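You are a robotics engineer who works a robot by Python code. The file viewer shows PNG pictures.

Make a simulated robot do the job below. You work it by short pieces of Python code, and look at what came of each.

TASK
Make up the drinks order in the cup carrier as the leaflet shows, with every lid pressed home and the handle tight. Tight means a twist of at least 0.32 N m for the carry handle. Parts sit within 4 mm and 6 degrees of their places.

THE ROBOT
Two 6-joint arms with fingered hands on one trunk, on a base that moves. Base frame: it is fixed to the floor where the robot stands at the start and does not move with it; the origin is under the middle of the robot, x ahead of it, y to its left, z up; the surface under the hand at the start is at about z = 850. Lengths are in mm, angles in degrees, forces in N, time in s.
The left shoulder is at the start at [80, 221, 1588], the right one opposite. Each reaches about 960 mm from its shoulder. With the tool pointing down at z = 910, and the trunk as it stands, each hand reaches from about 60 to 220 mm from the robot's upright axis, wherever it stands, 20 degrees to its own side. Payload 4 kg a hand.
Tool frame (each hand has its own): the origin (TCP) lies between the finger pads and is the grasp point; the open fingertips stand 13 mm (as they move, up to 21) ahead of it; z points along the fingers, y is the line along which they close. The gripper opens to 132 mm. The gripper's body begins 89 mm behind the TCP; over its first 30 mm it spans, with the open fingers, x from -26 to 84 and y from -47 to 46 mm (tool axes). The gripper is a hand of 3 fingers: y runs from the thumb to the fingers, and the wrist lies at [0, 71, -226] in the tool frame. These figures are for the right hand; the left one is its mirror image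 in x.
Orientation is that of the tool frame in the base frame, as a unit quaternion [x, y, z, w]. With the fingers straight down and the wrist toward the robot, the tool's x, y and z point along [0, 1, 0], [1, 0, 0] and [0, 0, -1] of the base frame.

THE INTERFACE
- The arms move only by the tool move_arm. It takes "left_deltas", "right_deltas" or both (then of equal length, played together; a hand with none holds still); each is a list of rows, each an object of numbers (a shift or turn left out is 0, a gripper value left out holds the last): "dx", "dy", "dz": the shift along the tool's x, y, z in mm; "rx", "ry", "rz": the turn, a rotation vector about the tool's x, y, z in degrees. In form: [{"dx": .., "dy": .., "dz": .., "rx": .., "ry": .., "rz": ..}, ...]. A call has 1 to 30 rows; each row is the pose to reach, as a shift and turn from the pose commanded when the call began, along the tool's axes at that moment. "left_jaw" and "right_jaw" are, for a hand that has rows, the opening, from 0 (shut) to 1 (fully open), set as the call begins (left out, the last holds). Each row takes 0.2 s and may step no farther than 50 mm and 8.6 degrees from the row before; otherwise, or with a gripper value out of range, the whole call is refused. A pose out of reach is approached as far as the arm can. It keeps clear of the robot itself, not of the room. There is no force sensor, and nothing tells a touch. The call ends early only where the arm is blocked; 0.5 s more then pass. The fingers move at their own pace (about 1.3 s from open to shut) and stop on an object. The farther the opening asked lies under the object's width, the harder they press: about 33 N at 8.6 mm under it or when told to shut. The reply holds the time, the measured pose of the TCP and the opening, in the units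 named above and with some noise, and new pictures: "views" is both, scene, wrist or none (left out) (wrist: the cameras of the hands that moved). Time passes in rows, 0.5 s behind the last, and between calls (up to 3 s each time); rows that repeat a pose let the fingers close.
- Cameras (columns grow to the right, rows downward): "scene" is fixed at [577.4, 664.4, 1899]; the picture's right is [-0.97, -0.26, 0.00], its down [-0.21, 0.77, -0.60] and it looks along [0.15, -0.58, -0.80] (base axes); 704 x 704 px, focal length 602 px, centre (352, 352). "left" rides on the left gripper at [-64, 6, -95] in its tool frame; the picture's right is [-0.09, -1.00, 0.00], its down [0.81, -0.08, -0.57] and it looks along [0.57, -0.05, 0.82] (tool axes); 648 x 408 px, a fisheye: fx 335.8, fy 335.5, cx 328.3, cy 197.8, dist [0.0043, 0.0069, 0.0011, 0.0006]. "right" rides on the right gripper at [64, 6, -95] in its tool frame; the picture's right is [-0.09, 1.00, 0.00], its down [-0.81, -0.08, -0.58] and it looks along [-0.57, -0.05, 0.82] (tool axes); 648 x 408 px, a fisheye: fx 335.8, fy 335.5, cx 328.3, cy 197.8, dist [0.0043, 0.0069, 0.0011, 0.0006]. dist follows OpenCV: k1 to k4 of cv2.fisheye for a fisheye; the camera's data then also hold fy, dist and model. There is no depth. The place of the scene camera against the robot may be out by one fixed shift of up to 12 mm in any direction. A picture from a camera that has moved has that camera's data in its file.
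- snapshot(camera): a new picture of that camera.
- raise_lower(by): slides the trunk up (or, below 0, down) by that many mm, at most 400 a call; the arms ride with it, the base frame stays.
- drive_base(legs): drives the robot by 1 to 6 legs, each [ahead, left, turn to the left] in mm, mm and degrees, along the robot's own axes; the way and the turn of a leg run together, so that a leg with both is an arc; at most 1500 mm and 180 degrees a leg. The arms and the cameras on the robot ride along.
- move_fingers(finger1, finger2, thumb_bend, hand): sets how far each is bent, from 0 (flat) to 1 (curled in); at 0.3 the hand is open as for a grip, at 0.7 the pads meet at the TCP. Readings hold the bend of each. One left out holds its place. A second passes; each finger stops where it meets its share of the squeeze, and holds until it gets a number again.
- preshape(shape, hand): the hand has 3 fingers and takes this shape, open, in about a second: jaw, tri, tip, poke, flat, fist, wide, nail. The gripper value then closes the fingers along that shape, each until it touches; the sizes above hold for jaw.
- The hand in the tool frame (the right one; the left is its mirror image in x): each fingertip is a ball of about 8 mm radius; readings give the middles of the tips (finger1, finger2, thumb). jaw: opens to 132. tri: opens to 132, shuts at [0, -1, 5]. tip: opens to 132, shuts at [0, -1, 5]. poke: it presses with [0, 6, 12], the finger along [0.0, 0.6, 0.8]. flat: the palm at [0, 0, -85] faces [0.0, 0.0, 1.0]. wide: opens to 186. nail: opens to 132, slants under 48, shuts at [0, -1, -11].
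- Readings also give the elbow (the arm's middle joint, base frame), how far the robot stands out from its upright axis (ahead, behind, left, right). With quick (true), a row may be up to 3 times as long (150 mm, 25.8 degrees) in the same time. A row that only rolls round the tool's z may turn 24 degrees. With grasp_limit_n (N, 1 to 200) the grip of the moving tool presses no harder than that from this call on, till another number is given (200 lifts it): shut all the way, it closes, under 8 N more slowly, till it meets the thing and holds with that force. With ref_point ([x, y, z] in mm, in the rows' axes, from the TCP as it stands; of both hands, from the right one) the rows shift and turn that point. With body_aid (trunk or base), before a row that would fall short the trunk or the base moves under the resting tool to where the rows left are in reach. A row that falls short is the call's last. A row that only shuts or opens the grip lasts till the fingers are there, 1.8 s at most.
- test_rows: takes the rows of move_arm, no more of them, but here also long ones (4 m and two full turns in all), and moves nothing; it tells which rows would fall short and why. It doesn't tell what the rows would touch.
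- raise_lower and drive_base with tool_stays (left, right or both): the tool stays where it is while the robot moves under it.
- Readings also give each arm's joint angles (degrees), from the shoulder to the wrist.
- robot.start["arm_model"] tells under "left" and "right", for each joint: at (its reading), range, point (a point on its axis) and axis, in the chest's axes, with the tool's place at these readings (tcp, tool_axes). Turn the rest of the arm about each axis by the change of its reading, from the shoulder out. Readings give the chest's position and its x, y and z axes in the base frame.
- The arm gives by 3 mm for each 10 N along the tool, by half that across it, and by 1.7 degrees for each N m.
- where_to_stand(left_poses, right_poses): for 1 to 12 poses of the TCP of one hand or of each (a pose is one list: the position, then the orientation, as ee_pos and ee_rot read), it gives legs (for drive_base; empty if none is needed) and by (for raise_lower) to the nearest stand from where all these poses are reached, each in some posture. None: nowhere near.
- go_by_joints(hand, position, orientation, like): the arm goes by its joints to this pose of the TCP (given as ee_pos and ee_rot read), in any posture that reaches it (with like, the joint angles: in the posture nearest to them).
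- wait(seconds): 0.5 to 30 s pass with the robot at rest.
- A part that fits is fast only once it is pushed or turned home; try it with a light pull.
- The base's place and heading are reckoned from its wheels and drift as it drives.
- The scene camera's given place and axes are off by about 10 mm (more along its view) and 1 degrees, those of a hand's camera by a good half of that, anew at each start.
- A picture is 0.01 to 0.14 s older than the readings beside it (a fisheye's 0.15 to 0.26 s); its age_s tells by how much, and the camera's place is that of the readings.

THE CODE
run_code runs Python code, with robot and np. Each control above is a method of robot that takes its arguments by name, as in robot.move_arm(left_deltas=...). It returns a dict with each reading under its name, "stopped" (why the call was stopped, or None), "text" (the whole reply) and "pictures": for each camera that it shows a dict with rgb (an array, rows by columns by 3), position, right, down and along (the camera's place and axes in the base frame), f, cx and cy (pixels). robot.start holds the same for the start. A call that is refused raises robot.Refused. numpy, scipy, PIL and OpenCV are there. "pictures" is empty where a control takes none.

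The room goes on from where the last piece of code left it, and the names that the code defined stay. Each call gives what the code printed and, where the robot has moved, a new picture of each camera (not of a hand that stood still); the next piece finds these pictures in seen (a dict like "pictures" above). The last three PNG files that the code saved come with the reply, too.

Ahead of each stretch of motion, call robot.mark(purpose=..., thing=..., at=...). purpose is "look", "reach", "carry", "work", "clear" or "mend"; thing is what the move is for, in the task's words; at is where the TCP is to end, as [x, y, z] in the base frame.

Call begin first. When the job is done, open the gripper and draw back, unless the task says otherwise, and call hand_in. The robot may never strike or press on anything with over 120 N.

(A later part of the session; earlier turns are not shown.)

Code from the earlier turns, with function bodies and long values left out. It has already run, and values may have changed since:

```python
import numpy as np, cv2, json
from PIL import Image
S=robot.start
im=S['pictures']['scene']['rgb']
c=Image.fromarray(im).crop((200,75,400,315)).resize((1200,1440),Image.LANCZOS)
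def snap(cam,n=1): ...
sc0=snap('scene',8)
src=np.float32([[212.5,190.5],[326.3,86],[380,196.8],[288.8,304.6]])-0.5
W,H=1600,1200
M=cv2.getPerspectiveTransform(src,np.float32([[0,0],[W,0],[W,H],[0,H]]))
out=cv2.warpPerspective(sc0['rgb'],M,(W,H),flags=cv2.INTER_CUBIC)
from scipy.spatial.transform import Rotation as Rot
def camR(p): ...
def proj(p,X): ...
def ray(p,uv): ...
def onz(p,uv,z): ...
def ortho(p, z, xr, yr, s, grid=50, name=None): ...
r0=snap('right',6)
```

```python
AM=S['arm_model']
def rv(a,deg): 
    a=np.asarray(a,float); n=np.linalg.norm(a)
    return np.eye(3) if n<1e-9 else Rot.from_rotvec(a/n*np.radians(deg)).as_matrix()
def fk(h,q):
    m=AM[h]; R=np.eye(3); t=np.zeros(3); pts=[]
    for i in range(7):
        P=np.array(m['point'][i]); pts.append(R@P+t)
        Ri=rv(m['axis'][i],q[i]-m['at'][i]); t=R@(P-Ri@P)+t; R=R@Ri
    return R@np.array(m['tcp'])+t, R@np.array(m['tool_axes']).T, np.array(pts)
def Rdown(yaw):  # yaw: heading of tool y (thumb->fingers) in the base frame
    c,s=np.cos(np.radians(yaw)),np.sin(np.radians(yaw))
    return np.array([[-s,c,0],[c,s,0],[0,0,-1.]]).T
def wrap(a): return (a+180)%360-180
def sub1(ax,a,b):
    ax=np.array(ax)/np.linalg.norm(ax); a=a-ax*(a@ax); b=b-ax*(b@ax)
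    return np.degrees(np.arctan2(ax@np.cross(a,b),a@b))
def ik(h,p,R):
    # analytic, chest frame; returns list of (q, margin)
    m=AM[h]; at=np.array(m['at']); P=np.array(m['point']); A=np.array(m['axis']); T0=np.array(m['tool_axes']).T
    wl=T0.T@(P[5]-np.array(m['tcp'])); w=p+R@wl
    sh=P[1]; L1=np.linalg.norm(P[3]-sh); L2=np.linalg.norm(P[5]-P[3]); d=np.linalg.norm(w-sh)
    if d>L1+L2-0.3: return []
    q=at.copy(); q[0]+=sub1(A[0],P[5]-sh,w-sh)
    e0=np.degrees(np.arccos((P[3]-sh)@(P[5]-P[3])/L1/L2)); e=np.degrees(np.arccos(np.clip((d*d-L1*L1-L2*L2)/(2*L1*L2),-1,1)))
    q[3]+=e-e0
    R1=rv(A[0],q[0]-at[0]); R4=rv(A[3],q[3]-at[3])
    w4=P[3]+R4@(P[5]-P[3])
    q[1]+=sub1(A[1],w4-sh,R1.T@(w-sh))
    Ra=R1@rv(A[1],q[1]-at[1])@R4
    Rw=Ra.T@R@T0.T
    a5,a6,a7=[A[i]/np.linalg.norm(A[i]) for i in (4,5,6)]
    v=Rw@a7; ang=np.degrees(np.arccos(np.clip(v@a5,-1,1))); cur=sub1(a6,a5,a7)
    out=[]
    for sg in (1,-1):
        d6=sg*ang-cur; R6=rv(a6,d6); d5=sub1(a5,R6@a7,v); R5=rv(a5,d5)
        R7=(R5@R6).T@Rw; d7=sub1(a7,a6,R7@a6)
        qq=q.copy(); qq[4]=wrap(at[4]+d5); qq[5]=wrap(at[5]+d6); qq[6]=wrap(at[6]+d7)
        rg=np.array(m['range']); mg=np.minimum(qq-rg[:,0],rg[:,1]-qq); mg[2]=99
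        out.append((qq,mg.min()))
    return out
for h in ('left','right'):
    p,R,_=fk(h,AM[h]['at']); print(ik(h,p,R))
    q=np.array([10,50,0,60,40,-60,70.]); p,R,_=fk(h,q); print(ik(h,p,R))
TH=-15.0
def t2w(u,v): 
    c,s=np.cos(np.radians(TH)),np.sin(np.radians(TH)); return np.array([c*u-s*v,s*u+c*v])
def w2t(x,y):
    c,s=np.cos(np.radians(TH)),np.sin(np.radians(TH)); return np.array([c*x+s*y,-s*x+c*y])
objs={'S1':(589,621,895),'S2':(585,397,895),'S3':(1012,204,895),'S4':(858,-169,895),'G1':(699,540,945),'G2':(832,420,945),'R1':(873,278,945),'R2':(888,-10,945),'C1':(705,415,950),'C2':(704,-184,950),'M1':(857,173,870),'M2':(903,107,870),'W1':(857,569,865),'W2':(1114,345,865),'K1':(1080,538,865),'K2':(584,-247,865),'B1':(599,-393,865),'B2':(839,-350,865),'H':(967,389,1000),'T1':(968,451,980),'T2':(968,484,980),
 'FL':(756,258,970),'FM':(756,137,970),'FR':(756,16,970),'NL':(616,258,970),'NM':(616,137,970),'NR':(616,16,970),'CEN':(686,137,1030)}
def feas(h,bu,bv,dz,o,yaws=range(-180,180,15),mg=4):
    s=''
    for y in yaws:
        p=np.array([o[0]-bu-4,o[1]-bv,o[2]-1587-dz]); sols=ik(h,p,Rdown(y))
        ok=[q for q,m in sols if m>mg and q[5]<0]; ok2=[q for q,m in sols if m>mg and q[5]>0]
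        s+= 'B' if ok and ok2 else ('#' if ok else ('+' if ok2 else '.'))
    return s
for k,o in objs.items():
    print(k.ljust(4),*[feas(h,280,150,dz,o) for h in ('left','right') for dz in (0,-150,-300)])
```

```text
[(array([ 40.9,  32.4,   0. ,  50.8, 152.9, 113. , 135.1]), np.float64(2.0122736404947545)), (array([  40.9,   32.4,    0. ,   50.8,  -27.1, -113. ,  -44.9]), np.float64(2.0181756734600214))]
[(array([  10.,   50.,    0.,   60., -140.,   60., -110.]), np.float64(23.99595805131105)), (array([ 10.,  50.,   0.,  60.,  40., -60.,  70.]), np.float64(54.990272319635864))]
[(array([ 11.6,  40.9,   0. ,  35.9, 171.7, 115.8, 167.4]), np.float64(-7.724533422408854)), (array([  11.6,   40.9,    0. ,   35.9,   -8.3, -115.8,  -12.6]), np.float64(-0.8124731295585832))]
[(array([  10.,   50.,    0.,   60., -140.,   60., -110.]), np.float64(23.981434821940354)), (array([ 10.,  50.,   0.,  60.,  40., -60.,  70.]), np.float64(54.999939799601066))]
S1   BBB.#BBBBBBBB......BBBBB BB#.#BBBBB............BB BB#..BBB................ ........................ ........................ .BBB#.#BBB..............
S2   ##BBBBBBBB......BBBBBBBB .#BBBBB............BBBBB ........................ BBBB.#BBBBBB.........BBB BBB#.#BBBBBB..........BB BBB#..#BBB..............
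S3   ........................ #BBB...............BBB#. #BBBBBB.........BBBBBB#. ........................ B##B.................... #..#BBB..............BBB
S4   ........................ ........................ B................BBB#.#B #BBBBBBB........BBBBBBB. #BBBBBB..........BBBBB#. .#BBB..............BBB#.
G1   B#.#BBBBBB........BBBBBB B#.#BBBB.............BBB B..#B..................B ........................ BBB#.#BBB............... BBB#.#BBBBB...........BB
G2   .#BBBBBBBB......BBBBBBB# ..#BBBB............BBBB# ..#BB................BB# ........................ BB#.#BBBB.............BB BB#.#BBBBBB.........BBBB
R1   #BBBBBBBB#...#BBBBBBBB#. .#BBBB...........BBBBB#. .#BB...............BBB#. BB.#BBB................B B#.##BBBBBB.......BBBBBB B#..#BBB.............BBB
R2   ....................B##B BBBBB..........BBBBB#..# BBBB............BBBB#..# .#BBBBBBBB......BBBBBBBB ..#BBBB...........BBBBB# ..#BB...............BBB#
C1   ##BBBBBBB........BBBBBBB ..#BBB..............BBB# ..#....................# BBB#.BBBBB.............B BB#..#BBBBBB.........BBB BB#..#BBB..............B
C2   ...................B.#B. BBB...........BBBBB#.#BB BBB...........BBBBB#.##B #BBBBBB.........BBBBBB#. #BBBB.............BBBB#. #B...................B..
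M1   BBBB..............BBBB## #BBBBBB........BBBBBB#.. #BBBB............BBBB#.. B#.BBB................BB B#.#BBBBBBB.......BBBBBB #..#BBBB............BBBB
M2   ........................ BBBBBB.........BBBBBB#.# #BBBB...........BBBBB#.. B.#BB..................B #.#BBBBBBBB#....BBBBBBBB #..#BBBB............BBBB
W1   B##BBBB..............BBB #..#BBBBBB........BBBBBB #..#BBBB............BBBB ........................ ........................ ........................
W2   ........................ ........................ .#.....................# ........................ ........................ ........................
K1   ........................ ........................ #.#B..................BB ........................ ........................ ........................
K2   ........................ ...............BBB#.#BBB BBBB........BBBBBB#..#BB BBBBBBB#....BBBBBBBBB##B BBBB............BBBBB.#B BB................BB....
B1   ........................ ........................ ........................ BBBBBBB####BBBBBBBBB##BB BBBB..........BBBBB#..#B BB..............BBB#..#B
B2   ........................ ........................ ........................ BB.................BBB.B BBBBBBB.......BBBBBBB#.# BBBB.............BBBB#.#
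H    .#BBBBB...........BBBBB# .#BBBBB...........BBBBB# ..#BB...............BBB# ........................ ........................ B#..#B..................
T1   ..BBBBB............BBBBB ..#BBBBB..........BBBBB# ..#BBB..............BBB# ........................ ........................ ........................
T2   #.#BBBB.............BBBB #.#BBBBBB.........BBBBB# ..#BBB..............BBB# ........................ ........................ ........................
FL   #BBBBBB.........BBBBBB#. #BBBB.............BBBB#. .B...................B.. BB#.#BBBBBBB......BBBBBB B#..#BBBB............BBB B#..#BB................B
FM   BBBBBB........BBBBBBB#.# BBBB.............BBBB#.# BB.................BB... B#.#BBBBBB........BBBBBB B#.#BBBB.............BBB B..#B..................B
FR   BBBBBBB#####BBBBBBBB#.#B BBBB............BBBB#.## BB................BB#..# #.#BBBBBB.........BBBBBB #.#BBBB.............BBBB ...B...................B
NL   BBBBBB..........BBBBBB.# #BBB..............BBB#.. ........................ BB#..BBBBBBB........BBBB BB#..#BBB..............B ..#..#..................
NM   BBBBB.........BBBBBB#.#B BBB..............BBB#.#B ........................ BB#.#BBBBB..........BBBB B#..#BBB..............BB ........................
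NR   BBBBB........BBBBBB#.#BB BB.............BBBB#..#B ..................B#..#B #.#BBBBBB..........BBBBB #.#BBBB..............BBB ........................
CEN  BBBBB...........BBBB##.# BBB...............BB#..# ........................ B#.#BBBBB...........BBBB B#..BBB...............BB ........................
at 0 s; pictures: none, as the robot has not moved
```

```python
np.set_printoptions(precision=3,suppress=True,linewidth=150)
rs=[robot.snapshot(camera='right') for i in range(8)]
print(rs[0].keys())
print(rs[0]['text'])
for r in rs: print(r.get('right_ee_pos'),r.get('right_ee_rot'),r['pictures']['right']['position'],r['pictures']['right']['along'])
for z in (300,370): print(z,onz(sc0,np.array([[655,520],[680,553],[535,520],[545,610],[560,470],[700,655]]),z))
for bu,bv in ((320,190),(340,190)):
  print(bu,bv)
  for k in ('W2','K1','S3','B1','B2','H'):
    print(k.ljust(4),*[feas(h,bu,bv,dz,objs[k]) for h in ('left','right') for dz in (-100,-200,-300)])
  for k in ('FL','FM','FR','NL','NM','NR','CEN'):
    print(k.ljust(4),*[feas(h,bu,bv,dz,objs[k]) for h in ('left','right') for dz in (0,-100,-200)])
```

```text
dict_keys(['stopped', 'text', 'taken', 'pictures'])
taken
None None [ 605.1 -277.5 1082.6] [-0.053 -0.573 -0.818]
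None None [ 605.1 -277.5 1082.6] [-0.053 -0.573 -0.818]
None None [ 605.1 -277.5 1082.6] [-0.053 -0.573 -0.818]
None None [ 605.1 -277.5 1082.6] [-0.053 -0.573 -0.818]
None None [ 605.1 -277.5 1082.6] [-0.053 -0.573 -0.818]
None None [ 605.1 -277.5 1082.6] [-0.053 -0.573 -0.818]
None None [ 605.1 -277.5 1082.6] [-0.053 -0.573 -0.818]
None None [ 605.1 -277.5 1082.6] [-0.053 -0.573 -0.818]
300 [[ -65.475 -149.211  300.   ]
 [-126.629  -71.931  300.   ]
 [ 252.583  -64.053  300.   ]
 [ 208.983  165.999  300.   ]
 [ 195.106 -234.094  300.   ]
 [-159.314  173.535  300.   ]]
370 [[ -37.332 -113.593  370.   ]
 [ -95.808  -39.696  370.   ]
 [ 266.803  -32.163  370.   ]
 [ 225.111  187.817  370.   ]
 [ 211.842 -194.761  370.   ]
 [-127.062  195.024  370.   ]]
320 190
W2   ........................ .B....................B# .#BBB...............BB## ........................ ........................ ........................
K1   ........................ #.#BB................BBB #.#BBBB............BBBB# ........................ ........................ ........................
S3   #BBB...............BBB#. #BBBBB..........BBBBBB#. #BBBBB..........BBBBB#.. B.#BBB................BB #..#BBBB...........BBBBB #..#BBBBB.........BBBBBB
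B1   ........................ ........................ ........................ BBBB.........BBBBBB#.#BB BBB...........BBBBB#.#BB B...............BBB#.#BB
B2   ........................ ........................ ........................ BBBBBBBB....BBBBBBBBB#.# BBBBB..........BBBBB#..# BBBB............BBBB#..#
H    .#BBBBB..........BBBBBB# .#BBBB.............BBB## .#BBB...............BBB. B#..BBB................B B#..#BBBB............BBB B#..#BBBB............BBB
FL   BBBBBB..........BBBBB#.# #BBBB............BBBB#.. #BB...............BBB#.. BB#.#BBBBBB........BBBBB B#..#BBBB............BBB B#..#BBB..............BB
FM   BBBBBB........BBBBBB#..# BBBB............BBBB#..# BBB..............BBB#..# B#.#BBBBBB.........BBBBB ##.#BBBB............BBBB #..#BBB...............BB
FR   BBBBBBB#####BBBBBBBB#.#B BBBB..........BBBBBB#.#B BBB.............BBB#..#B ..BBBBBB..........BBBBBB ..#BBBB............BBBB# ..#BB................BB#
NL   BBBBB..........BBBBBB#.B BBBB.............BBBB#.# ........................ BBB#.#BBBBB..........BBB BB#..#BBBB............BB BB#..#BB................
NM   BBBB..........BBBBBB#.#B BBB............BBBB#..#B B................BB#..#B BB##BBBBBB..........BBBB B#..#BBBB............BBB ......B................B
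NR   BBBB.........BBBBBB#.#BB BBB...........BBBBB#.#BB B...............BBB#.#BB #.BBBBBB..........BBBBBB #.#BBBB.............BBBB ........................
CEN  BBBB...........BBBBB#.#B BBB.............BBBB#.#B B.................BB#..B B#.#BBBBB...........BBBB B#.#BBB...............BB B...B...................
340 190
W2   ........................ .#BB.................BB# .#BBBB.............BBB#. ........................ ........................ ........................
K1   ........................ #.#BBB..............BBBB #.#BBBBB..........BBBBB# ........................ ........................ ........................
S3   #BBBB.............BBBB#. #BBBBBB........BBBBBB##. #BBBBB...........BBBB#.. B.#BBBB..............BBB #..#BBBBBB........BBBBBB #..#BBBBB..........BBBBB
B1   ........................ ........................ ........................ BBBB.........BBBBBB#.#BB BB............BBBBB#.#BB B...............BB#..#BB
B2   ........................ ........................ ........................ BBBBBBBB####BBBBBBBBB..# BBBBB..........BBBBB#..# BBBB............BBBB#..#
H    .#BBBBB...........BBBBB# .#BBBB.............BBB#. .#BB.................BB. B#..#BBB..............BB B#..#BBBB............BBB B#..#BBBBB..........BBBB
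FL   BBBBBB..........BBBBB#.# #BBBB............BBBB#.. #BB...............BBB#.. BB#.#BBBBBB........BBBBB B##.#BBBB............BBB B#..#BBB..............BB
FM   BBBBBB........BBBBBB#.#B BBBB............BBBB#..# BBB..............BBB#..# B#.#BBBBBB.........BBBBB B#.#BBBB............BBBB B..#BBB...............BB
FR   BBBBBBB.....BBBBBBBB#.#B BBBB..........BBBBB##.#B BBB.............BBB#..#B #.BBBBBB..........BBBBBB ..#BBBB............BBBB# ..#BB................BB#
NL   BBBBB..........BBBBBB##B BBBB............BBBBB..B ........................ BBB#.#BBBBB..........BBB BBB#.#BBBB............BB BB#..#BBB...............
NM   BBBB..........BBBBB#.#BB BBB............BBBB#..#B B................BB#..#B BB#.BBBBBB..........BBBB BB#.#BBBB.............BB ........................
NR   BBBB........BBBBBBB#.#BB BB............BBBBB#.#BB B..............BBB#..#BB #.BBBBBB..........BBBBBB #.#BBBB.............BBBB ........................
CEN  BBBB...........BBBBB#.#B BBB.............BBBB#.#B B.................BB..#B B#.#BBBBB...........BBBB B#.#BBBB..............BB ........................
at 0 s; pictures: none, as the robot has not moved
```

```python
np.set_printoptions(precision=1,suppress=True,linewidth=160)
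ST={'r':S}; CMD={}; LOG=[]; VIEWS=[]
def meas(h,r=None):
    r=r or ST['r']; return np.array(r[h+'_ee_pos'],float),Rot.from_quat(r[h+'_ee_rot']).as_matrix()
def yawof(R): return np.degrees(np.arctan2(R[1,1],R[0,1]))
def chest(r=None):
    r=r or ST['r']; return np.array(r['chest position'],float),np.array(r['chest axes'],float).T
def ikw(h,p,R,dz=0):
    c,C=chest(); return ik(h,C.T@(np.asarray(p)-c-np.array([0,0,dz])),C.T@R)
def fkw(h,q,dz=0):
    c,C=chest(); p,R,pts=fk(h,q); c=c+np.array([0,0,dz]); return c+C@p,C@R,c+pts@C.T
def rows_of(ref,poses):
    p0,R0=ref; rows=[]
    for p,R in poses:
        d=R0.T@(np.asarray(p)-p0); r=np.degrees(Rot.from_matrix(R0.T@R).as_rotvec())
        rows.append(dict(zip(('dx','dy','dz','rx','ry','rz'),[round(float(x),3) for x in (*d,*r)])))
    return rows
def brief(r,hs=('left','right')):
    s=f"t={r['time']} stopped={r['stopped']} chest={r['chest position']}"
    for h in hs:
        p,R=meas(h,r); s+=f"\n {h}: {p} yawT={wrap(yawof(R)-TH):.1f} tilt={np.degrees(R[:2,2])} grip={r[h+'_grip_width']} q={r[h+'_joint angles']}"
    print(s)
def upd(r): ST['r']=r; LOG.append({k:v for k,v in r.items() if k!='pictures'}); return r
def jpath(h,qs,n):
    from scipy.interpolate import PchipInterpolator
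    qs=np.array(qs,float); d=np.r_[0,np.cumsum(np.abs(np.diff(qs,axis=0)).max(1))]; f=PchipInterpolator(d/d[-1],qs)
    t=np.arange(1,n+1)/n; s=0.45*t+0.55*(t*t*(3-2*t))
    pm,Rm=meas(h); p0,R0,_=fkw(h,qs[0]); out=[]
    for si in s:
        p,R,_=fkw(h,f(si)); out.append((p+(pm-p0),R@R0.T@Rm))
    return out
def steps(ref,poses):
    P=[ref]+list(poses)
    return max(np.linalg.norm(b[0]-a[0]) for a,b in zip(P,P[1:])),max(np.degrees(Rot.from_matrix(a[1].T@b[1]).magnitude()) for a,b in zip(P,P[1:]))
qr=[q for q,m in ikw('right',np.array([490,-260,1130.]),Rdown(130)) if q[5]<0][0]
ql=[q for q,m in ikw('left',np.array([470,280,1130.]),Rdown(-130)) if q[5]<0][0]
print(qr,ql)
q0r=np.array(S['right_joint angles']); q0l=np.array(S['left_joint angles'])
qm=q0r.copy(); qm[1]-=5; qm[3]+=4; qm[5]+=4
print(fkw('right',qm)[0])
PR=jpath('right',[q0r,qm,qr],26); PL=jpath('left',[q0l,ql],26)
print(steps(meas('right'),PR),steps(meas('left'),PL))
for (p,R),(p2,R2) in zip(PR,PL): print(p,R@np.array([0,75,13])+p,R@np.array([0,-75,13])+p,round(yawof(R)),np.degrees(R[:2,2]),'|',p2,round(yawof(R2)))
t=robot.test_rows(left_deltas=rows_of(meas('left'),PL),right_deltas=rows_of(meas('right'),PR)); print(t['text'])
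```

```text
[  -2.5    2.1    0.   118.6  -30.7  -93.2 -136.9] [   1.    -0.9    0.   122.   -29.   -92.  -139.7]
[ 582.5 -339.6  955.5]
(np.float64(21.463966588130454), np.float64(8.853335606406228)) (np.float64(19.230696294437053), np.float64(6.561802642138004))
[ 591.1 -339.8  967. ] [ 666.4 -339.4  956. ] [ 516.4 -340.3  952. ] 0 [ 1.5 -0.2] | [448.6 587.4 987.1] -2
[ 586.1 -338.8  953.7] [ 661.8 -338.1  945. ] [ 512.  -339.7  936.5] 1 [ 3.3 -0.5] | [456.2 579.4 988.2] -5
[ 586.3 -338.5  948.6] [ 662.2 -337.5  942.4] [ 512.8 -339.9  928.9] 1 [ 5.2 -0.8] | [464.6 569.8 989.7] -9
[ 586.6 -337.7  944. ] [ 662.6 -335.9  940.6] [ 513.9 -340.   921.6] 2 [ 7.3 -0.9] | [473.4 558.6 991.7] -13
[ 587.  -336.2  940.4] [ 663.1 -333.1  940.1] [ 515.3 -339.9  915.1] 3 [ 9.6 -0.9] | [482.4 545.8 994.2] -17
[ 587.5 -333.9  938.2] [ 663.4 -328.7  941.2] [ 517.1 -339.4  909.8] 4 [12.1 -0.7] | [491.1 531.7 997.3] -22
[ 588.2 -330.6  937.8] [ 663.6 -322.6  944.2] [ 519.4 -338.7  906.2] 6 [14.6 -0.3] | [ 499.2  516.4 1001.1] -28
[ 588.8 -326.2  939.3] [ 663.4 -314.6  949.1] [ 522.  -337.6  904.7] 9 [17.1  0.5] | [ 506.5  500.  1005.4] -33
[ 589.4 -320.6  942.9] [ 662.6 -304.5  956.1] [ 525.  -336.   905.3] 13 [19.5  1.6] | [ 512.7  482.8 1010.3] -39
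[ 589.6 -313.9  948.7] [ 660.8 -292.5  965.1] [ 528.3 -334.   908.4] 17 [21.7  3.1] | [ 517.6  465.2 1015.8] -46
[ 589.3 -306.2  956.6] [ 657.6 -278.5  975.7] [ 531.7 -331.6  913.9] 23 [23.5  4.8] | [ 521.1  447.2 1021.9] -52
[ 588.2 -297.5  966.3] [ 652.6 -262.9  987.6] [ 535.1 -328.9  921.7] 29 [24.8  6.9] | [ 523.1  429.4 1028.4] -59
[ 586.1 -288.1  977.5] [ 645.4 -246.3 1000.4] [ 538.4 -325.8  931.7] 37 [25.6  9.1] | [ 523.7  411.9 1035.4] -65
[ 582.6 -278.4  989.8] [ 635.7 -229.2 1013.3] [ 541.2 -322.5  943.6] 45 [25.7 11.4] | [ 523.   395.  1042.8] -72
[ 577.8 -268.9 1002.8] [ 623.3 -212.5 1026. ] [ 543.6 -319.2  957. ] 53 [25.  13.5] | [ 521.   379.  1050.4] -79
[ 571.5 -260.1 1016.1] [ 608.3 -197.2 1037.9] [ 545.3 -316.1  971.7] 62 [23.6 15.3] | [ 517.9  364.  1058.3] -85
[ 563.8 -252.6 1029.4] [ 591.  -184.2 1048.8] [ 546.5 -313.5  987.2] 71 [21.6 16.6] | [ 514.   350.2 1066.4] -91
[ 555.2 -246.6 1042.5] [ 572.1 -174.2 1058.5] [ 547.  -311.4 1003.2] 80 [19.1 17.1] | [ 509.5  337.6 1074.5] -97
[ 545.9 -242.7 1055.2] [ 552.2 -167.8 1067.1] [ 546.9 -310.  1019.5] 88 [16.3 16.9] | [ 504.5  326.4 1082.7] -103
[ 536.3 -240.9 1067.4] [ 532.2 -165.2 1074.8] [ 546.5 -309.4 1035.8] 96 [13.3 15.8] | [ 499.3  316.5 1090.7] -108
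[ 527.  -241.1 1079.3] [ 512.9 -166.4 1082.1] [ 545.7 -309.5 1051.7] 103 [10.3 14. ] | [ 494.1  307.9 1098.6] -113
[ 518.2 -243.1 1090.7] [ 495.  -170.6 1089.1] [ 544.8 -310.4 1067. ] 110 [ 7.5 11.5] | [ 489.   300.6 1106.1] -117
[ 510.3 -246.4 1101.6] [ 479.  -177.3 1096.1] [ 543.9 -311.7 1081.5] 116 [5.1 8.6] | [ 484.3  294.4 1113.1] -121
[ 503.6 -250.6 1111.9] [ 465.4 -185.3 1103.1] [ 543.1 -313.3 1094.8] 121 [3.  5.5] | [ 480.   289.3 1119.5] -125
[ 498.  -255.  1121.2] [ 454.2 -193.7 1109.8] [ 542.4 -315.  1106.6] 126 [1.3 2.5] | [ 476.2  285.2 1125.1] -128
[ 493.7 -259.1 1129.2] [ 445.5 -201.6 1116. ] [ 541.8 -316.6 1116.4] 130 [ 0.1 -0.2] | [ 473.1  282.  1129.8] -130
every row is in reach
left fingertips at the last pose, as now bent (base frame): [[416.0, 232.0, 1125.0], [434.0, 217.0, 1125.0], [521.0, 338.0, 1126.0]]
right fingertips at the last pose, as now bent (base frame): [[435.0, -210.0, 1124.0], [453.0, -195.0, 1124.0], [539.0, -317.0, 1126.0]]
at 0 s; pictures: scene
```

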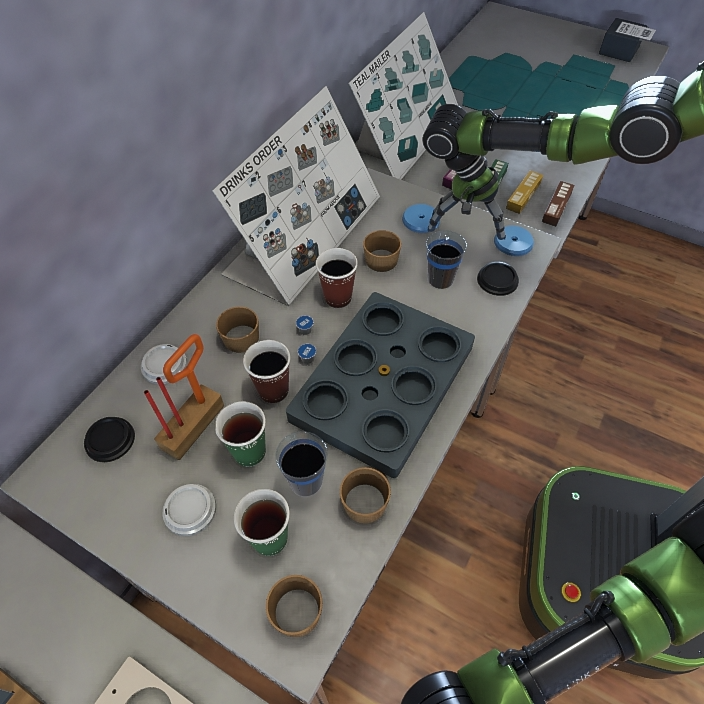

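```python
Rm_=rv([0,1,0],-15)@Rdown(0)
sol=[(q,m) for q,m in ikw('right',np.array([603,-341,1040.]),Rm_) if q[5]<0]; print(sol)
qm=sol[0][0]
qm2=[q for q,m in ikw('right',np.array([580,-315,1085.]),rv([0,1,0],-17)@Rdown(55)) if q[5]<0][0]; print(qm2)
PR=jpath('right',[q0r,qm,qm2,qr],24); PL=jpath('left',[q0l,ql],24)
print(steps(meas('right'),PR),steps(meas('left'),PL))
for (p,R),(p2,R2) in zip(PR,PL): print(p,R@np.array([0,75,13])+p,R@np.array([0,-75,13])+p,round(yawof(R)),np.degrees(R[:2,2]),[q[5].round() for q,m in ikw('right',p,R) if q[5]<0])
```

```text
[(array([  12.6,   26.7,    0. ,   70.9,   -6.2, -121.9,  -14.8]), np.float64(-6.8851836562817255))]
[   4.3   15.8    0.    93.3  -35.  -111.1  -66.7]
(np.float64(17.21642087652074), np.float64(11.315777766856026)) (np.float64(20.831490212975076), np.float64(7.107109788835631))
[ 602.3 -342.2  991.4] [ 677.6 -342.8  980.3] [ 527.7 -341.5  976.4] -1 [1.5 0.2] [np.float64(-116.0)]
[ 605.  -342.8  997.8] [ 680.7 -344.   989.3] [ 530.9 -341.5  980.4] -1 [3.4 0.3] [np.float64(-117.0)]
[ 607.2 -343.1 1006. ] [ 683.1 -344.6 1000.5] [ 533.8 -341.5  985.6] -1 [5.7 0.4] [np.float64(-119.0)]
[ 608.4 -343.  1015.5] [ 684.4 -344.5 1013.4] [ 536.  -341.3  991.9] -1 [8.2 0.3] [np.float64(-120.0)]
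[ 608.4 -342.2 1025.6] [ 684.5 -343.4 1027. ] [ 537.2 -341.   998.7] -1 [10.8  0.2] [np.float64(-121.0)]
[ 607.4 -341.  1035. ] [ 683.3 -341.5 1039.9] [ 537.5 -340.4 1004.9] 0 [13.4  0.1] [np.float64(-121.0)]
[ 606.  -339.6 1042.5] [ 681.6 -338.6 1050.5] [ 537.4 -340.5 1009.4] 1 [15.7 -0. ] [np.float64(-121.0)]
[ 605.  -338.9 1049.4] [ 680.1 -332.3 1060.1] [ 538.  -345.8 1014. ] 5 [17.7 -0.6] [np.float64(-121.0)]
[ 604.  -338.4 1056.5] [ 677.4 -321.9 1068.3] [ 539.4 -355.5 1020.2] 14 [19.2 -1.5] [np.float64(-119.0)]
[ 601.9 -336.8 1064.1] [ 671.5 -307.9 1074.6] [ 541.2 -366.7 1029.1] 24 [19.7 -2.2] [np.float64(-118.0)]
[ 597.6 -333.1 1071.8] [ 660.9 -291.4 1078.7] [ 543.1 -376.  1040.5] 36 [19.3 -2.5] [np.float64(-115.0)]
[ 591.2 -326.2 1078.9] [ 645.9 -273.3 1081.3] [ 544.7 -380.  1051.8] 47 [18.  -2.1] [np.float64(-113.0)]
[ 583.7 -314.2 1084.2] [ 628.7 -252.8 1084.2] [ 546.2 -375.6 1059.4] 56 [16.6 -0.1] [np.float64(-111.0)]
[ 575.2 -299.8 1088.6] [ 610.1 -232.2 1087.9] [ 547.2 -366.3 1064.3] 65 [15.2  2.6] [np.float64(-109.0)]
[ 565.5 -287.8 1093.3] [ 589.7 -215.6 1091.6] [ 547.4 -357.9 1069.8] 73 [13.3  4.6] [np.float64(-107.0)]
[ 555.1 -278.2 1098. ] [ 568.2 -203.3 1095. ] [ 547.1 -350.5 1075.6] 82 [11.2  5.7] [np.float64(-105.0)]
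[ 544.5 -270.9 1102.7] [ 546.8 -195.  1098.2] [ 546.3 -344.1 1081.7] 90 [9.1 6.2] [np.float64(-103.0)]
[ 534.2 -265.7 1107.4] [ 526.1 -190.2 1101.3] [ 545.4 -338.4 1087.7] 97 [7.  6.1] [np.float64(-101.0)]
[ 524.6 -262.2 1111.8] [ 507.  -188.5 1104.2] [ 544.4 -333.4 1093.7] 104 [5.1 5.5] [np.float64(-100.0)]
[ 515.9 -260.1 1116.1] [ 489.9 -189.2 1107. ] [ 543.5 -329.1 1099.3] 111 [3.5 4.5] [np.float64(-98.0)]
[ 508.5 -259.1 1120. ] [ 475.1 -191.5 1109.6] [ 542.8 -325.2 1104.5] 117 [2.2 3.3] [np.float64(-96.0)]
[ 502.3 -258.8 1123.6] [ 462.8 -194.7 1112.1] [ 542.3 -321.9 1109.2] 122 [1.2 2.1] [np.float64(-95.0)]
[ 497.4 -258.8 1126.7] [ 453.  -198.3 1114.2] [ 542.  -319.  1113.2] 126 [0.5 0.9] [np.float64(-94.0)]
[ 493.7 -259.1 1129.2] [ 445.5 -201.6 1116. ] [ 541.8 -316.6 1116.4] 130 [ 0.1 -0.2] [np.float64(-93.0)]
at 0 s; pictures: none, as the robot has not moved
```

```python
def iq(h,p,R,dz=0): 
    s=[(q,m) for q,m in ikw(h,np.array(p,float),R,dz) if q[5]<0]; return s[0][0] if s else None
qm=iq('right',[640,-345,1025.],rv([0,1,0],-6)@Rdown(4)); print(qm)
qm2=iq('right',[630,-335,1075.],rv([0,1,0],-10)@Rdown(50)); print(qm2)
PR=jpath('right',[q0r,qm,qm2,qr],28); PL=jpath('left',[q0l,ql],28)
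print(steps(meas('right'),PR),steps(meas('left'),PL))
for (p,R),(p2,R2) in zip(PR,PL): print(p,R@np.array([0,75,13])+p,R@np.array([0,-75,13])+p,round(yawof(R)),np.degrees(R[:2,2]),iq('right',p,R)[[3,5]])
```

```text
[  11.    43.1    0.    39.3   -9.6 -115.2  -16.4]
[   6.1   29.2    0.    71.7  -34.  -111.8  -63.2]
(np.float64(39.502352368263466), np.float64(6.013675314115176)) (np.float64(17.852478456711502), np.float64(6.094117129311191))
[ 629.8 -343.8 1011.9] [ 705.5 -340.7 1004. ] [ 555.9 -346.8  993.9] 2 [ 3.9 -0. ] [  35.  -114.1]
[ 648.8 -343.8 1028.9] [ 724.5 -337.  1024.8] [ 576.2 -350.5 1007.2] 5 [6.7 0.1] [  37.5 -113.9]
[ 660.3 -343.3 1040.1] [ 735.6 -332.2 1038.6] [ 589.  -354.3 1015.9] 9 [8.7 0.3] [  40.3 -113.7]
[ 669.2 -343.4 1050.3] [ 743.6 -327.5 1050.9] [ 599.5 -359.3 1024.1] 12 [10.4  0.3] [  43.2 -113.5]
[ 674.5 -344.3 1058.6] [ 747.6 -323.1 1060.6] [ 606.7 -365.4 1031.2] 17 [11.7  0. ] [  46.3 -113.4]
[ 676.  -345.7 1064.8] [ 747.3 -319.1 1067.1] [ 610.4 -372.5 1037. ] 21 [12.4 -0.4] [  49.5 -113.2]
[ 673.7 -347.5 1068.6] [ 742.7 -315.4 1070.4] [ 610.5 -380.  1041.6] 26 [12.7 -1. ] [  52.8 -113. ]
[ 668.1 -348.9 1070.6] [ 734.3 -311.4 1070.9] [ 607.5 -387.1 1045. ] 31 [12.4 -1.7] [  56.2 -112.9]
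[ 659.9 -349.2 1071.3] [ 722.9 -306.5 1069.7] [ 602.3 -392.9 1047.5] 36 [11.9 -2.1] [  59.7 -112.7]
[ 650.4 -347.5 1071.5] [ 709.5 -299.8 1068. ] [ 596.2 -396.3 1049.5] 40 [11.1 -2.2] [  63.2 -112.4]
[ 641.  -342.7 1072.2] [ 695.7 -290.  1067.5] [ 590.9 -396.2 1051.3] 45 [10.3 -1.6] [  66.8 -112. ]
[ 633.3 -333.6 1074.4] [ 682.8 -275.9 1069.8] [ 588.3 -391.2 1053.4] 51 [9.8 0. ] [  70.6 -111.5]
[ 626.4 -322.5 1077.8] [ 669.9 -260.1 1074.1] [ 587.1 -383.9 1055.9] 56 [9.3 2. ] [  74.4 -110.9]
[ 618.4 -312.1 1081.4] [ 655.4 -245.6 1078.3] [ 585.4 -376.8 1058.8] 62 [8.7 3.8] [  78.2 -110.1]
[ 609.5 -302.6 1085. ] [ 639.4 -232.6 1082.4] [ 583.2 -370.2 1062. ] 68 [7.9 5.2] [  82.  -109.1]
[ 599.8 -294.  1088.7] [ 622.2 -221.3 1086.3] [ 580.6 -363.9 1065.4] 74 [6.9 6.3] [  85.7 -108. ]
[ 589.6 -286.5 1092.4] [ 604.2 -211.9 1090. ] [ 577.6 -358.  1069.2] 80 [6. 7.] [  89.3 -106.8]
[ 578.9 -280.1 1096.1] [ 585.7 -204.3 1093.4] [ 574.3 -352.5 1073.2] 86 [4.9 7.3] [  92.8 -105.5]
[ 568.1 -274.7 1099.9] [ 567.1 -198.7 1096.5] [ 570.8 -347.4 1077.5] 91 [3.9 7.3] [  96.3 -104.1]
[ 557.3 -270.4 1103.6] [ 548.8 -194.8 1099.4] [ 567.1 -342.7 1082. ] 97 [3. 7.] [  99.5 -102.7]
[ 546.8 -267.  1107.2] [ 531.2 -192.6 1102. ] [ 563.4 -338.3 1086.6] 102 [2.2 6.5] [ 102.6 -101.3]
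[ 536.7 -264.3 1110.9] [ 514.5 -191.8 1104.4] [ 559.6 -334.3 1091.4] 108 [1.5 5.7] [105.5 -99.8]
[ 527.3 -262.4 1114.4] [ 499.1 -192.2 1106.7] [ 556.  -330.5 1096.2] 112 [0.9 4.7] [108.2 -98.4]
[ 518.7 -261.1 1117.8] [ 485.  -193.4 1108.9] [ 552.6 -327.1 1100.8] 117 [0.5 3.7] [110.7 -97.1]
[ 510.9 -260.2 1121.1] [ 472.6 -195.2 1110.9] [ 549.4 -323.9 1105.3] 121 [0.3 2.6] [112.9 -95.9]
[ 504.1 -259.6 1124.2] [ 461.8 -197.3 1112.8] [ 546.5 -321.1 1109.5] 124 [0.1 1.6] [114.9 -94.8]
[ 498.3 -259.3 1126.9] [ 452.8 -199.6 1114.5] [ 543.9 -318.7 1113.2] 127 [0.1 0.7] [116.6 -93.8]
[ 493.7 -259.1 1129.2] [ 445.5 -201.6 1116. ] [ 541.8 -316.6 1116.4] 130 [ 0.1 -0.2] [117.9 -93. ]
at 0 s; pictures: none, as the robot has not moved
```

```python
def lerp(a,b,t): return (a[0]+(b[0]-a[0])*t, a[1]@Rot.from_rotvec(Rot.from_matrix(a[1].T@b[1]).as_rotvec()*t).as_matrix())
PR2=[lerp(meas('right'),PR[0],.2),lerp(meas('right'),PR[0],.55)]+PR
PL2=jpath('left',[q0l,ql],30)
t=robot.test_rows(left_deltas=rows_of(meas('left'),PL2),right_deltas=rows_of(meas('right'),PR2)); print(t['text'].split('\n')[0])
if t['text'].startswith('every row'):
    robot.mark(purpose='reach',thing='milk pod (hands up into working posture)',at=[494,-259,1129])
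    r=upd(robot.move_arm(left_deltas=rows_of(meas('left'),PL2),right_deltas=rows_of(meas('right'),PR2),left_jaw=0.55,right_jaw=0.55)); brief(r)
    print(PR2[-1][0],PL2[-1][0]); print(r['text'])
    vA={c:snap(c,4) for c in ('scene','left','right')}; rA=r
```

```text
every row is in reach
t=7.3 stopped=None chest=[2.9, 0.0, 1586.9]
 left: [ 473.4  279.7 1129.5] yawT=-115.0 tilt=[-0.1  0.1] grip=72.5 q=[0.9, -0.8, 0.0, 122.0, -29.1, -91.9, -139.6]
 right: [ 491.2 -258.8 1129.1] yawT=145.0 tilt=[ 0.2 -0.2] grip=72.0 q=[-2.6, 1.7, 0.0, 118.9, -30.9, -92.8, -136.7]
[ 493.7 -259.1 1129.2] [ 473.1  282.  1129.8]
time: 7.3
left_ee_pos: [473.4, 279.7, 1129.5]
left_ee_rot: [0.94, -0.342, -0.001, -0.001]
left_grip_width: 72.5
left_shape: jaw
left_bend: [0.48, 0.48, 0.48]
left_fingertips: [[-12.2, 44.1, 5.6], [12.1, 44.1, 5.3], [0.5, -45.3, 4.4]]
left_joint angles: [0.9, -0.8, 0.0, 122.0, -29.1, -91.9, -139.6]
left_elbow: [113.4, 219.1, 1209.7]
right_ee_pos: [491.2, -258.8, 1129.1]
right_ee_rot: [-0.342, 0.94, -0.002, 0.001]
right_grip_width: 72.0
right_shape: jaw
right_bend: [0.48, 0.48, 0.48]
right_fingertips: [[12.2, 43.8, 5.6], [-11.8, 43.7, 4.9], [-0.3, -44.9, 3.4]]
right_joint angles: [-2.6, 1.7, 0.0, 118.9, -30.9, -92.8, -136.7]
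right_elbow: [129.3, -217.6, 1213.8]
left joints allow a turn about the tool's z of: [30.0, -40.0]
right joints allow a turn about the tool's z of: [40.0, -30.0]
trunk travel left (down, up): [-840.0, 0.0]
robot x, y, heading: [2.0, -0.3, 0.1]
stands out: [548.0, 290.0, 345.0, 323.0]
chest position: [2.9, 0.0, 1586.9]
chest axes: [[1.0, 0.0, -0.0018], [0.0, 1.0, 0.0], [0.0018, 0.0, 1.0]]
at 7 s; pictures: scene, right, left
```

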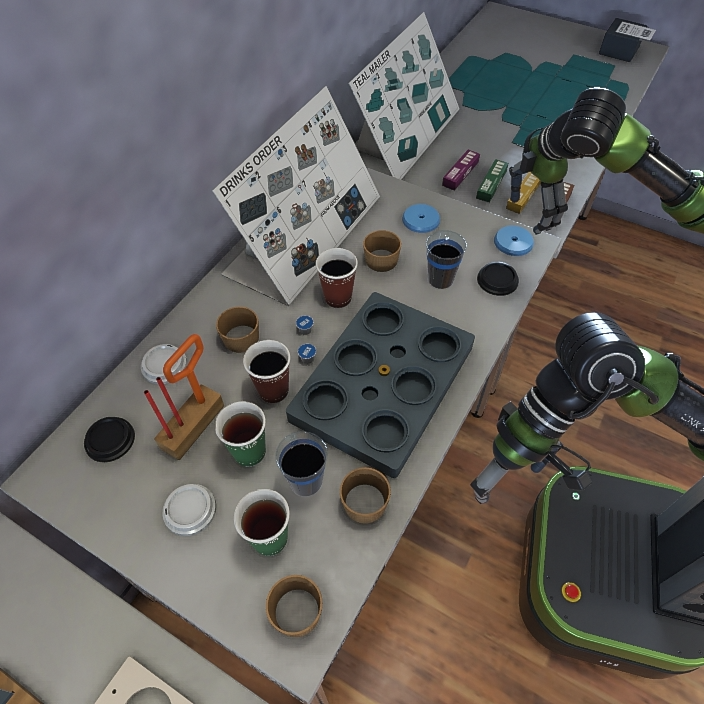

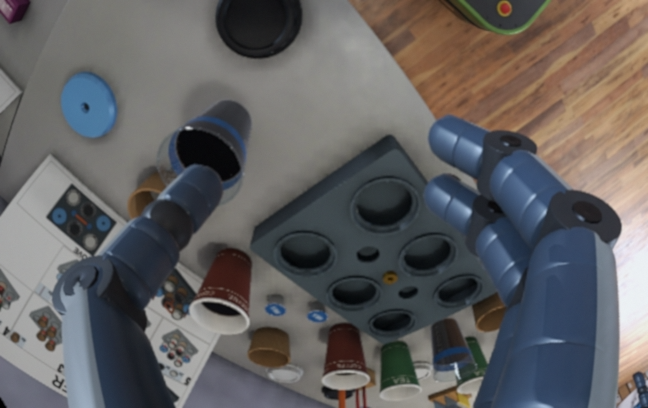

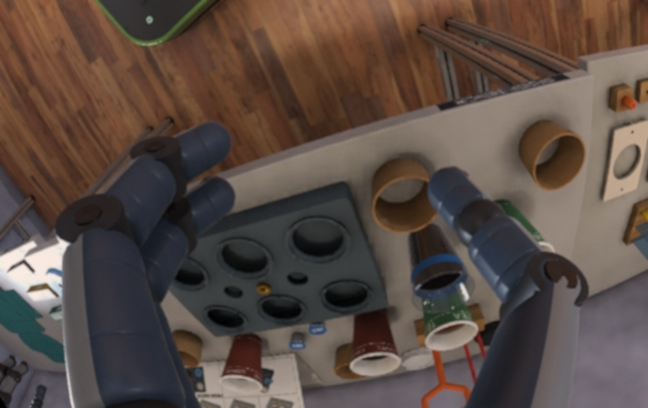

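```python
robot.mark(purpose='reach',thing='milk pod (stand at the table)',at=[760,-280,1129])
r=upd(robot.drive_base(legs=[[345,119,-15]])); brief(r); print(r['robot x, y, heading'],w2t(*r['robot x, y, heading'][:2]),r['chest axes'],r['stands out'])
vB={c:snap(c,6) for c in ('scene','left','right')}; rB=r
for c in ('left','right'): Image.fromarray(vB[c]['rgb']).rotate(180).resize((1620,1020),Image.LANCZOS).save(c+'B.png')
```

```text
t=10.4 stopped=None chest=[360.4, 73.8, 1587.0]
 left: [ 884.5  227.1 1129.4] yawT=-129.5 tilt=[-0.1 -0.1] grip=72.5 q=[0.9, -0.8, 0.0, 122.0, -29.2, -92.0, -139.6]
 right: [ 768.3 -300.1 1129.5] yawT=130.5 tilt=[ 0.1 -0.2] grip=72.0 q=[-2.6, 1.8, 0.0, 118.9, -30.9, -92.9, -136.7]
[357.8, 74.0, -14.5] [326.5 164.1] [[0.9683, -0.2499, -0.003], [0.2499, 0.9683, -0.0004], [0.003, -0.0004, 1.0]] [549.0, 290.0, 345.0, 323.0]
at 10 s; pictures: scene, right, left, leftB.png, rightB.png
```

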